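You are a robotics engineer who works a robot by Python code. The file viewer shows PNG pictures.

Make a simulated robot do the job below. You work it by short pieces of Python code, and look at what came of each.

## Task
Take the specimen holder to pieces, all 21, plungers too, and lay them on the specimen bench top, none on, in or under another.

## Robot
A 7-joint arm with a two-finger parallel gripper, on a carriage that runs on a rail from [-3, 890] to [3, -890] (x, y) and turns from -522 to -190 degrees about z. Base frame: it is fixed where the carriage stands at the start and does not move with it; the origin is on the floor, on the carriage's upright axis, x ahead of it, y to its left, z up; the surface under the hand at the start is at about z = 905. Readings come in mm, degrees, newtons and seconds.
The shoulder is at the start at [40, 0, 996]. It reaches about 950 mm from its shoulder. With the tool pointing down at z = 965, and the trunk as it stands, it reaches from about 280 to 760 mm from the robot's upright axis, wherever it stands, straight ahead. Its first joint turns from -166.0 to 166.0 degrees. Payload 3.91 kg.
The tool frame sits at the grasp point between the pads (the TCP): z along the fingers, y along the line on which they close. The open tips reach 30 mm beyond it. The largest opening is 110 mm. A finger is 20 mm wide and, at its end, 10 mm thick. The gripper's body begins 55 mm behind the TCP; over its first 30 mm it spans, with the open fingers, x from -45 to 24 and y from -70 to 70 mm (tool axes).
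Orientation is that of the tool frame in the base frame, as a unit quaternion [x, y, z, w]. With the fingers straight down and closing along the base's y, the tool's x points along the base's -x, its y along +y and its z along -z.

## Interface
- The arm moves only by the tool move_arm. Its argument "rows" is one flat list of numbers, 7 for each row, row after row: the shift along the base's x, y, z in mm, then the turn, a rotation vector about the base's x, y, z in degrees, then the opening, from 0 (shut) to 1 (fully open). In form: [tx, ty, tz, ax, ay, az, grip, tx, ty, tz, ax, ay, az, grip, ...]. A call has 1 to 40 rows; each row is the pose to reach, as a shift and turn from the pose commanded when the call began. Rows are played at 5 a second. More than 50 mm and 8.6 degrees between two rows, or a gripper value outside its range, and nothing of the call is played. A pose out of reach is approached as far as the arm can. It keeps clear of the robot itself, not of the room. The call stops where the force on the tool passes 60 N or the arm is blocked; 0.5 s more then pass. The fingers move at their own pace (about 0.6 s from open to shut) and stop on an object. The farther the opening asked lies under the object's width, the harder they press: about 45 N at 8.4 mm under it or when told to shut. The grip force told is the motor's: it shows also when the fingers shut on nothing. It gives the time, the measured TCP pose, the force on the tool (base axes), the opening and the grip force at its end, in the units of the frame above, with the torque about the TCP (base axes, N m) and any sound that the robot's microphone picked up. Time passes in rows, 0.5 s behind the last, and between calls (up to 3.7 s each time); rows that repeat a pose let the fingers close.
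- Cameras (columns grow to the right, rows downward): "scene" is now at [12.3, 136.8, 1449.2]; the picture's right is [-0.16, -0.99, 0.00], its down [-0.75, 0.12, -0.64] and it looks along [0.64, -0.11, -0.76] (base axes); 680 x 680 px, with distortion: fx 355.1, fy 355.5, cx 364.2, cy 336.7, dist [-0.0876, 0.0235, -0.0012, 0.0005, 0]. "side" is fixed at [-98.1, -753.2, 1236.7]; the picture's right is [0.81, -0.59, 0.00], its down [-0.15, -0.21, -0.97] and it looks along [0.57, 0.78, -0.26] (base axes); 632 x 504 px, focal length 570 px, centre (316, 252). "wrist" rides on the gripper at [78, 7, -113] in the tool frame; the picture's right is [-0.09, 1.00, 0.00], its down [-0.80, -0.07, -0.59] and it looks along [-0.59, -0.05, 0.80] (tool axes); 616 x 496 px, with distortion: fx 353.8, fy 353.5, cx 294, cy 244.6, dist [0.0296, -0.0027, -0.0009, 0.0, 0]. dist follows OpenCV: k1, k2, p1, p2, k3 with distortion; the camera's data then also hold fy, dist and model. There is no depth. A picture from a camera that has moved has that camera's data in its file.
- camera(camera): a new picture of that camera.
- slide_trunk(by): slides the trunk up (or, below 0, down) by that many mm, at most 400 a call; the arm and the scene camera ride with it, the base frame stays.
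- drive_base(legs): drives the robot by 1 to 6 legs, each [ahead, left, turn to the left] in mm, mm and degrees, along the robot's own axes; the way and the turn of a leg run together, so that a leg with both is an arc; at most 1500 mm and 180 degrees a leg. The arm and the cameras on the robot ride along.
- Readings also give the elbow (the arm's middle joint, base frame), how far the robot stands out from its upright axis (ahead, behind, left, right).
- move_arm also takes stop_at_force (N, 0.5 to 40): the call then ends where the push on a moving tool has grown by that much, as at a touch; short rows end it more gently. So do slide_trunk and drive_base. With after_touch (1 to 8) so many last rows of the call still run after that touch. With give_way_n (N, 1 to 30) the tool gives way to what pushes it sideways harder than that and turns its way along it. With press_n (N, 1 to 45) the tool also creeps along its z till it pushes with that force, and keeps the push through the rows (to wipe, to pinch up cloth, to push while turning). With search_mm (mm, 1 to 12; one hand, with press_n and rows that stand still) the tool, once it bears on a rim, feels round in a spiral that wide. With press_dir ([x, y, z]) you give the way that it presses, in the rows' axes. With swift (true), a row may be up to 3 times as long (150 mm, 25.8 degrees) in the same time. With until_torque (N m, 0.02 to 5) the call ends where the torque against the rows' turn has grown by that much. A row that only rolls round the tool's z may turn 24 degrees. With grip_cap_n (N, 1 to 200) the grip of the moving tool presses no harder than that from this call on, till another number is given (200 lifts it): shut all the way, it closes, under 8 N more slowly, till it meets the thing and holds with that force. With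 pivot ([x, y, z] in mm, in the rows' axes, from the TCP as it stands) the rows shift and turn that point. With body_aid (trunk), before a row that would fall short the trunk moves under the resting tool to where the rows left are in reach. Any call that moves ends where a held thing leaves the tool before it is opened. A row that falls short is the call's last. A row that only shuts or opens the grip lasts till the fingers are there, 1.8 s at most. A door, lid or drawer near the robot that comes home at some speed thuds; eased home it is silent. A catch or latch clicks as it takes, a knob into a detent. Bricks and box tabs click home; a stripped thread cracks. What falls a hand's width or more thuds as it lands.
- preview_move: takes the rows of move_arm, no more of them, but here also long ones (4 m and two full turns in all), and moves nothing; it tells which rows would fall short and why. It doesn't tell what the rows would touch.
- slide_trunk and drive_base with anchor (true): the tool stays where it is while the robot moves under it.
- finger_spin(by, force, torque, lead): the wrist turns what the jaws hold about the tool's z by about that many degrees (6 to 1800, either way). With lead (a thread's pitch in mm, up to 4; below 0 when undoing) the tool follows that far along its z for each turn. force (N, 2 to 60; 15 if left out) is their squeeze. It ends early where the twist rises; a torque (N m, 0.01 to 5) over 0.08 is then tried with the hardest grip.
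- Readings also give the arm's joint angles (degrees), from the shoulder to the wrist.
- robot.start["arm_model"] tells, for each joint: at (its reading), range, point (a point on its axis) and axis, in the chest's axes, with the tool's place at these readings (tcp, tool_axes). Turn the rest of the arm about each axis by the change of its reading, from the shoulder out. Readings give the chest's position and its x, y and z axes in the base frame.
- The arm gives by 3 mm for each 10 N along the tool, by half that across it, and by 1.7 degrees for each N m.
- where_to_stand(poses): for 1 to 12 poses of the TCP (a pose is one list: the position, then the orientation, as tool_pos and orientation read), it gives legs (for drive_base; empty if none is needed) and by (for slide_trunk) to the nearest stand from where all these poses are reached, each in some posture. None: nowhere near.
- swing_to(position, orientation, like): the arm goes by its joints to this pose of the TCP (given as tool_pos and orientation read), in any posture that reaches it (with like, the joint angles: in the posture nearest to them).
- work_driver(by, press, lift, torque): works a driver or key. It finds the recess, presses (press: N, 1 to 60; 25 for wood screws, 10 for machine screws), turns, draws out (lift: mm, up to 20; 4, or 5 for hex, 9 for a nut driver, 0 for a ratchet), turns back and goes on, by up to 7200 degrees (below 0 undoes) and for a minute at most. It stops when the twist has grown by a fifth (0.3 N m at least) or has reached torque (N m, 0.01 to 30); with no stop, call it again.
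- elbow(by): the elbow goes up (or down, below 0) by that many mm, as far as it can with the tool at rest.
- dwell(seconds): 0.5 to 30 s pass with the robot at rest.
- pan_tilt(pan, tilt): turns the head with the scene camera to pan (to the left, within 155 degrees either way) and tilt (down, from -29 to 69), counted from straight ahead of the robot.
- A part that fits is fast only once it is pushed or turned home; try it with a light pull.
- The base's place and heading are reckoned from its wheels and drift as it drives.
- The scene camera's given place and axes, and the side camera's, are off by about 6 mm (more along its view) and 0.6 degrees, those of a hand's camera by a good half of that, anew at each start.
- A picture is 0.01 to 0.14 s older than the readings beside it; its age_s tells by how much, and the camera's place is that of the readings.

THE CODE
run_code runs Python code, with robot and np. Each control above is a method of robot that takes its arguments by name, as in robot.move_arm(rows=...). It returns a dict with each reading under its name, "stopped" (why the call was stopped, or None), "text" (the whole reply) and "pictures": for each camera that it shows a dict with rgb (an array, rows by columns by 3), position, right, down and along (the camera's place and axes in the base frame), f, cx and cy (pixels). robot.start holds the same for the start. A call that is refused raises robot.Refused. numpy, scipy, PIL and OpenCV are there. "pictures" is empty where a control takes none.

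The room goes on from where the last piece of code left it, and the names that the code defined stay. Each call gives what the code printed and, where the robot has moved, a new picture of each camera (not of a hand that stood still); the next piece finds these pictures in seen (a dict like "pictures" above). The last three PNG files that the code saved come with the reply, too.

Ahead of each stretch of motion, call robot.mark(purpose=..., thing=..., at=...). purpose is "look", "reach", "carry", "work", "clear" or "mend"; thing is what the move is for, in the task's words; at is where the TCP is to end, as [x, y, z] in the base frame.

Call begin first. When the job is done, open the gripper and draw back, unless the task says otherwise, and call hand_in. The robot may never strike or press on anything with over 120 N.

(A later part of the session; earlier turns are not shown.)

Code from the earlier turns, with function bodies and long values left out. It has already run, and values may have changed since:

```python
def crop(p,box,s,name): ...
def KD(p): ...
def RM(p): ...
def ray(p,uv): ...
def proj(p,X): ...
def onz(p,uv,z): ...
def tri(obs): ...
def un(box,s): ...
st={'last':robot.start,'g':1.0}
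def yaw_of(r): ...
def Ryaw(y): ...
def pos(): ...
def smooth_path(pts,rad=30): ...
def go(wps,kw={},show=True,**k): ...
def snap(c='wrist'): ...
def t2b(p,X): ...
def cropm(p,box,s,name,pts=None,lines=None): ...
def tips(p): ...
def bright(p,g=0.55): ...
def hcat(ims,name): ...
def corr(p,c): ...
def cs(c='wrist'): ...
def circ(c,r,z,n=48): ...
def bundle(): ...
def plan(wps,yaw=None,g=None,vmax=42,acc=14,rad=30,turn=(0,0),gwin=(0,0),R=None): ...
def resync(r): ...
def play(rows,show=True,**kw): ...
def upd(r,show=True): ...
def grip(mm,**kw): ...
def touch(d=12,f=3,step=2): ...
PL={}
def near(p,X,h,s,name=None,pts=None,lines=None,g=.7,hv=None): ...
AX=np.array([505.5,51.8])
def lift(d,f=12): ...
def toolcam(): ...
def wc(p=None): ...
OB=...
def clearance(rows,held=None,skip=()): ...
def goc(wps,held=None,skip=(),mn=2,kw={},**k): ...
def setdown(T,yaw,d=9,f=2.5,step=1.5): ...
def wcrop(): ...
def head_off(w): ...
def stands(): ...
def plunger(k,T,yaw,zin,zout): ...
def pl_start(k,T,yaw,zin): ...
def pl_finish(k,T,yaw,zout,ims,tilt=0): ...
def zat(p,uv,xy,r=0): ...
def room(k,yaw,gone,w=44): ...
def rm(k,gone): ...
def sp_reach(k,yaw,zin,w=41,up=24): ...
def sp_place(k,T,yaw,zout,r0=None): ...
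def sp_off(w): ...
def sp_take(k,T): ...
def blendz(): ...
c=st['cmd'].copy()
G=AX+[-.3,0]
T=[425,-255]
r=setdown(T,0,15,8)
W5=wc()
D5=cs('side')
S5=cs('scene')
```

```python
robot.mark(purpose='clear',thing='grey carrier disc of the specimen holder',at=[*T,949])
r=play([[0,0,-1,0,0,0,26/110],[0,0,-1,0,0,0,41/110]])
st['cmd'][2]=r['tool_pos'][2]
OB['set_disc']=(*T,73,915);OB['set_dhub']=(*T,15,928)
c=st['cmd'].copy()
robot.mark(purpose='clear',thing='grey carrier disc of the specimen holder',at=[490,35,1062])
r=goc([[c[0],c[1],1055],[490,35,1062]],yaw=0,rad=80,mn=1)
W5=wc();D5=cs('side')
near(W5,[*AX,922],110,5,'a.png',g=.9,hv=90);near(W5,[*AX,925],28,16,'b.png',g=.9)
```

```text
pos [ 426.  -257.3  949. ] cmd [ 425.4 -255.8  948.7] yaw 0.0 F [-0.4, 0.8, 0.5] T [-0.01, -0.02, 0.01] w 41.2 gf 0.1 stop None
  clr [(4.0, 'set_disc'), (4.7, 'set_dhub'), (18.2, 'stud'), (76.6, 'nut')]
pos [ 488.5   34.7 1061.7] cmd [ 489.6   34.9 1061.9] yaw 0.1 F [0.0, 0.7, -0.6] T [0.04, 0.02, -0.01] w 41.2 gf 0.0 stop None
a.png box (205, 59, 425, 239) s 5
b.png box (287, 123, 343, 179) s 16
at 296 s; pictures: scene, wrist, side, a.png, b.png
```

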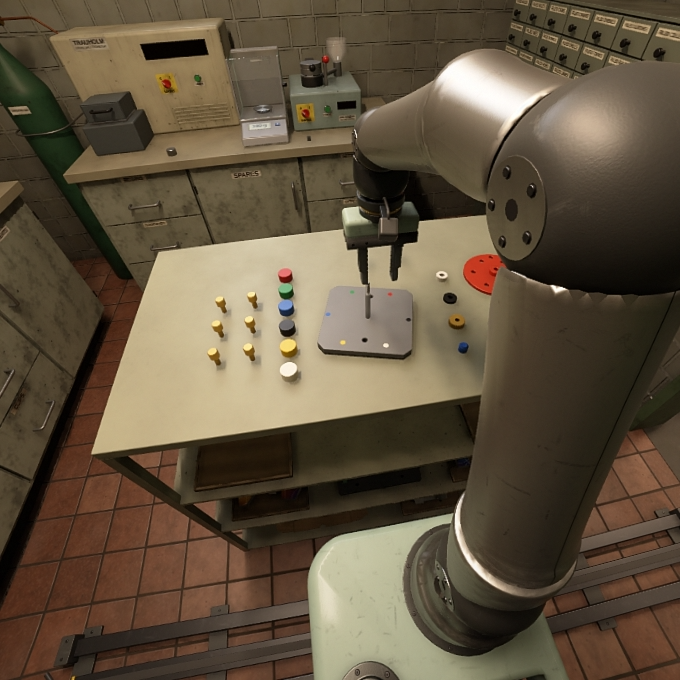

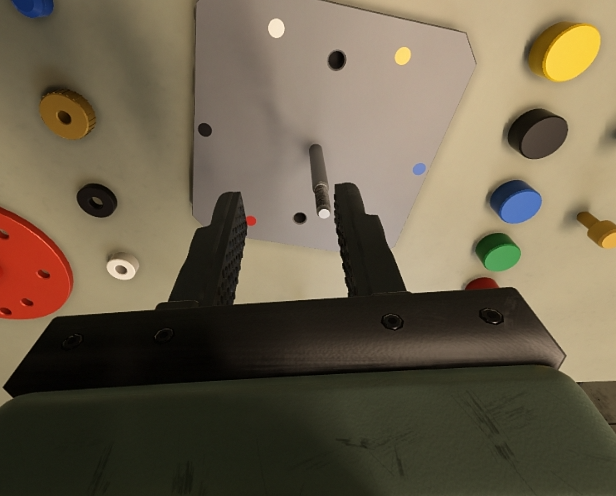

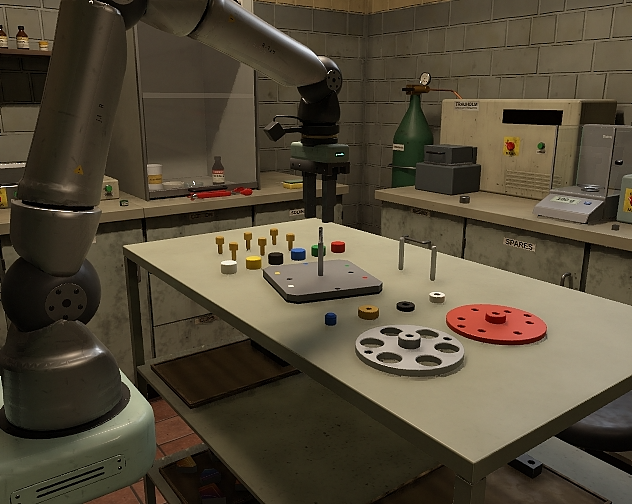

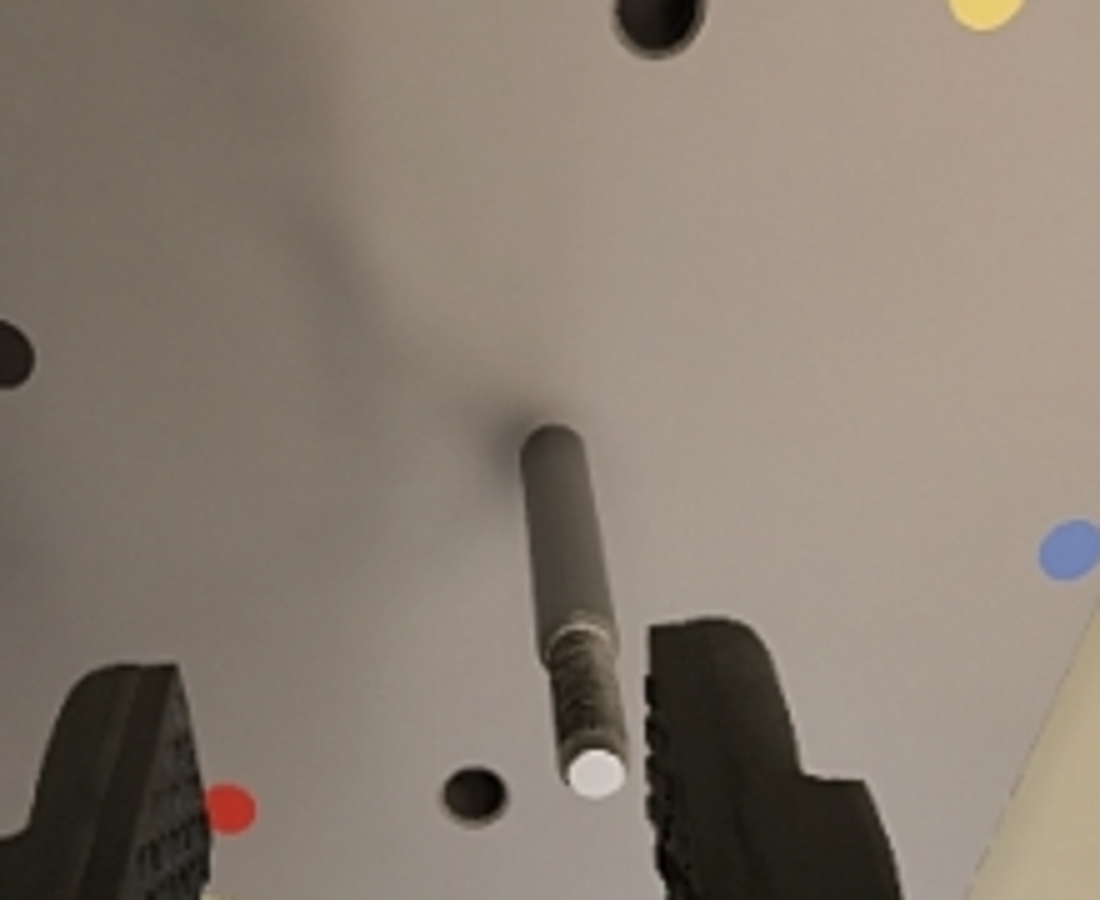

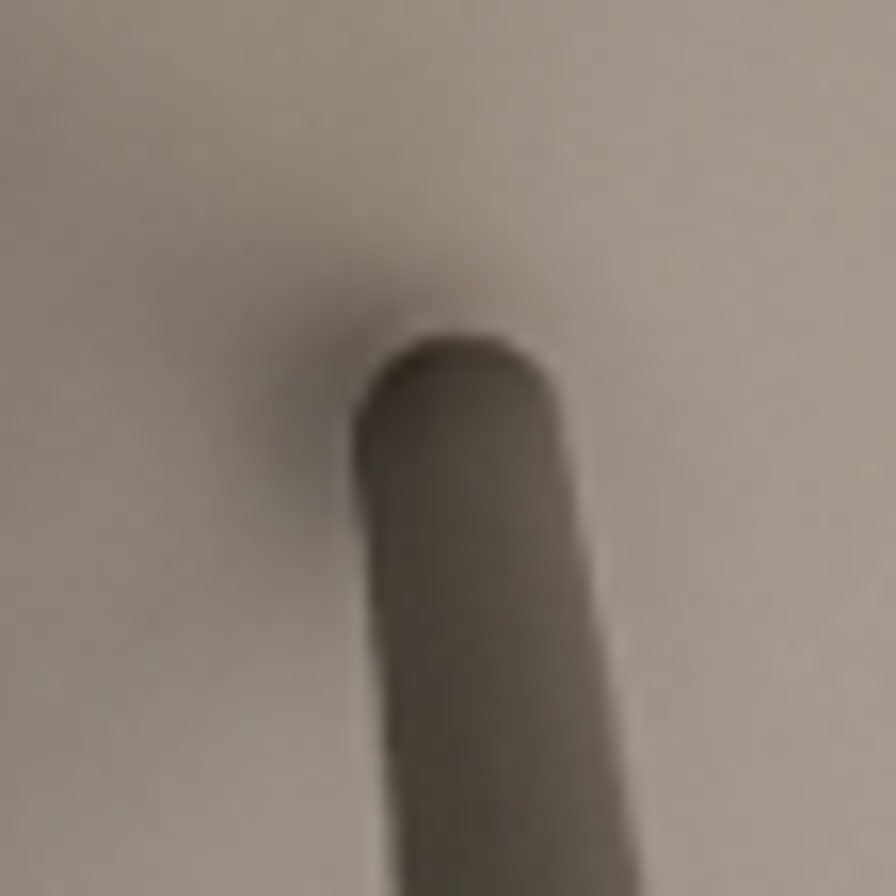

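```python
robot.mark(purpose='clear',thing='specimen holder',at=[490,45,1190])
r=goc([[490,45,1190]],yaw=0,g=1.0)
S5=cs('scene');D5=cs('side')
print(len(PL),PL)
pp=[[*v,905] for v in PL.values()]
cropm(S5,(190,220,560,400),4,'a.png',pp);cropm(D5,(200,205,570,390),4,'b.png',pp)
```

```text
clr [(18.9, 'stud'), (109.9, 'base'), (114.9, 'nut'), (126.8, 'set_black')]
pos [ 490.2   43.8 1188.6] cmd [ 490.1   44.7 1189.7] yaw 0.1 F [-0.5, -0.5, 0.3] T [-0.01, 0.03, 0.0] w 107.2 gf 0.2 stop None
20 {'cap': [400, -115], 'nut': [470, -125], 'washer': [540, -135], 'pl1': [450, 350], 'pl_yellow': [520, 350], 'pl_blue': [590, 350], 'pl_red': [590, 285], 'pl_far': [520, 285], 'pl_white': [450, 285], 'plate': [600, -265], 'spacer': [610, -140], 'pin_far': [690, -55], 'pin_near': [690, 30], 'red': [675, 215], 'green': [620, 215], 'blue': [565, 215], 'yellow': [455, 215], 'white': [400, 215], 'black': [510, 215], 'disc': [425, -255]}
at 298 s; pictures: scene, wrist, side, a.png, b.png
```

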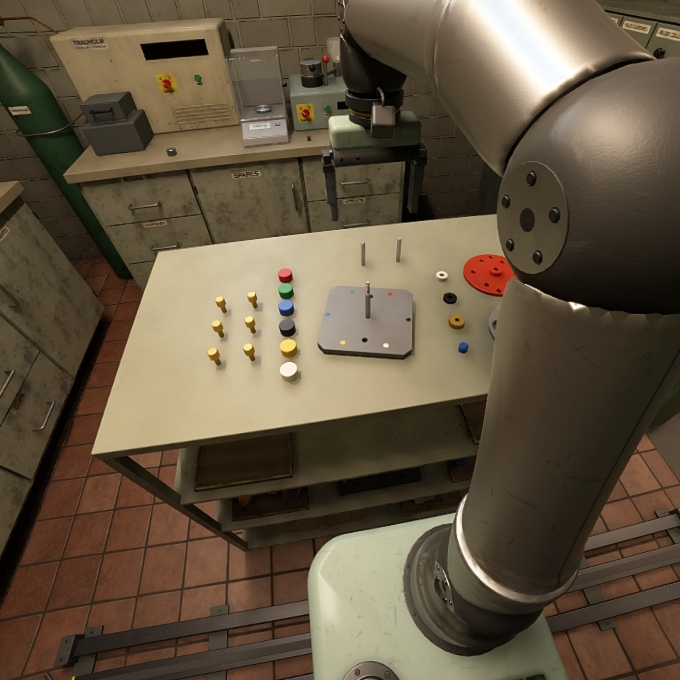

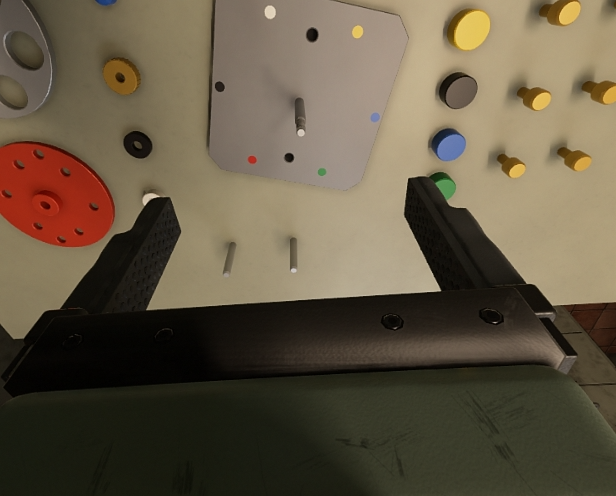

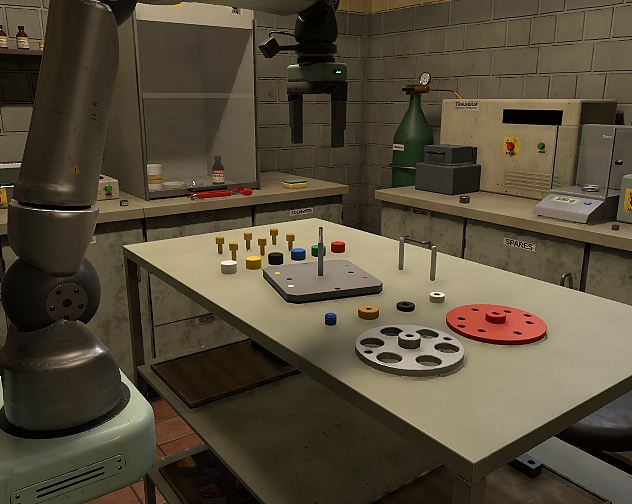

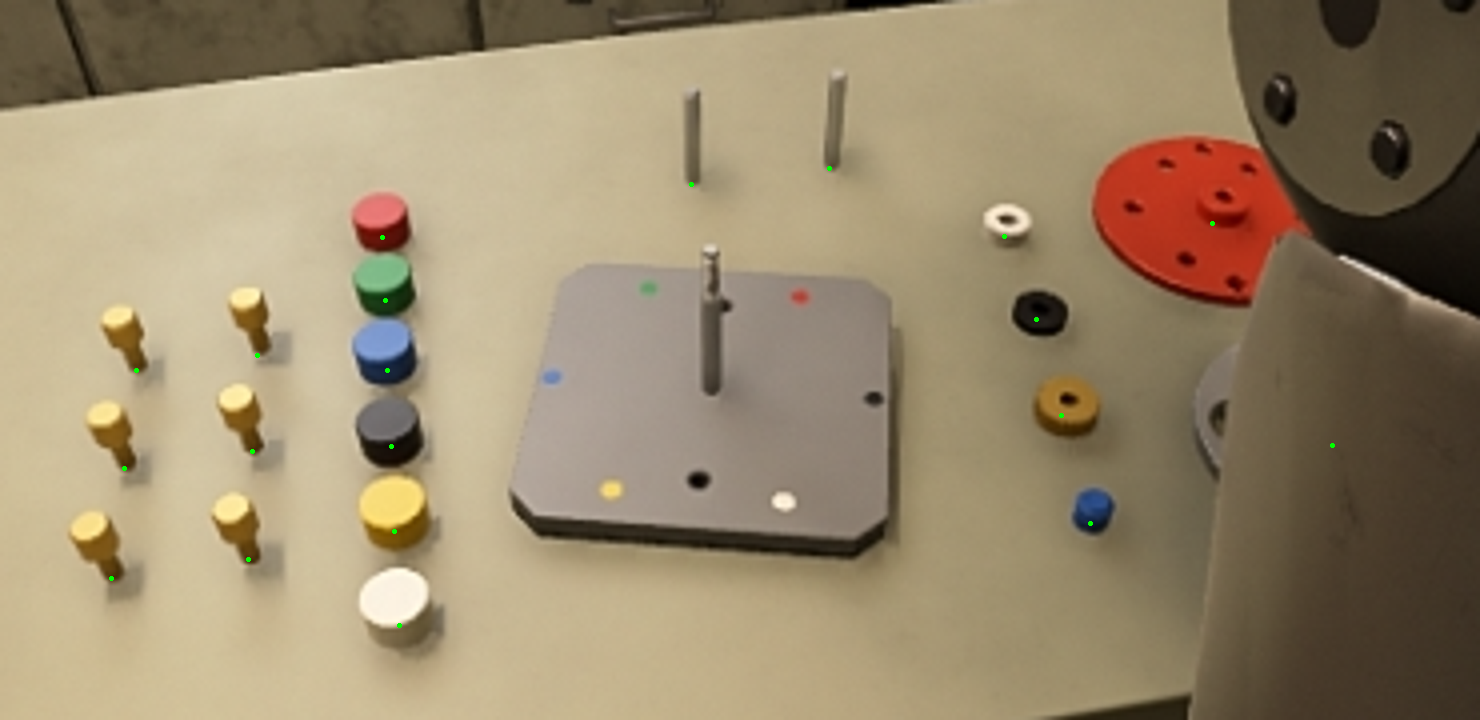

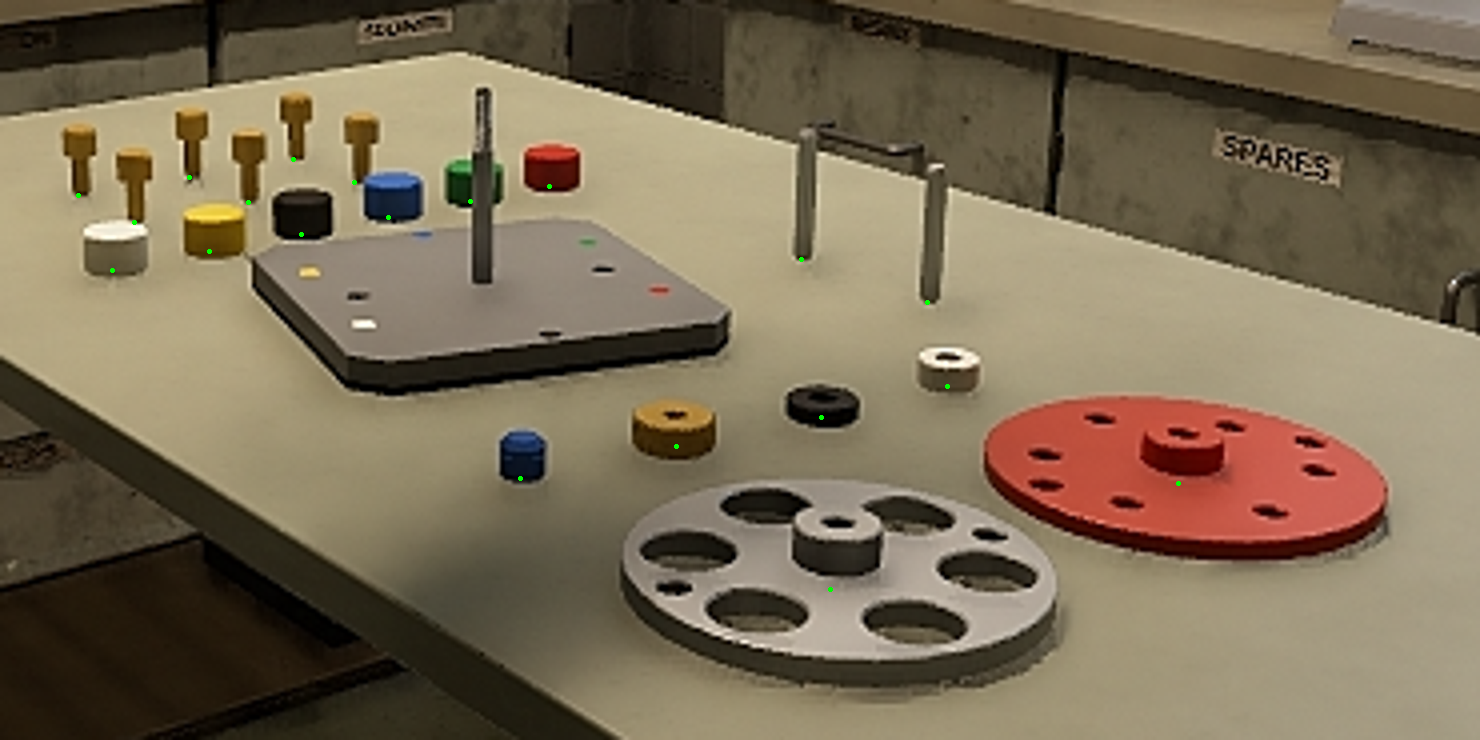

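Request:
hand_in()

```text
Handed in.
```

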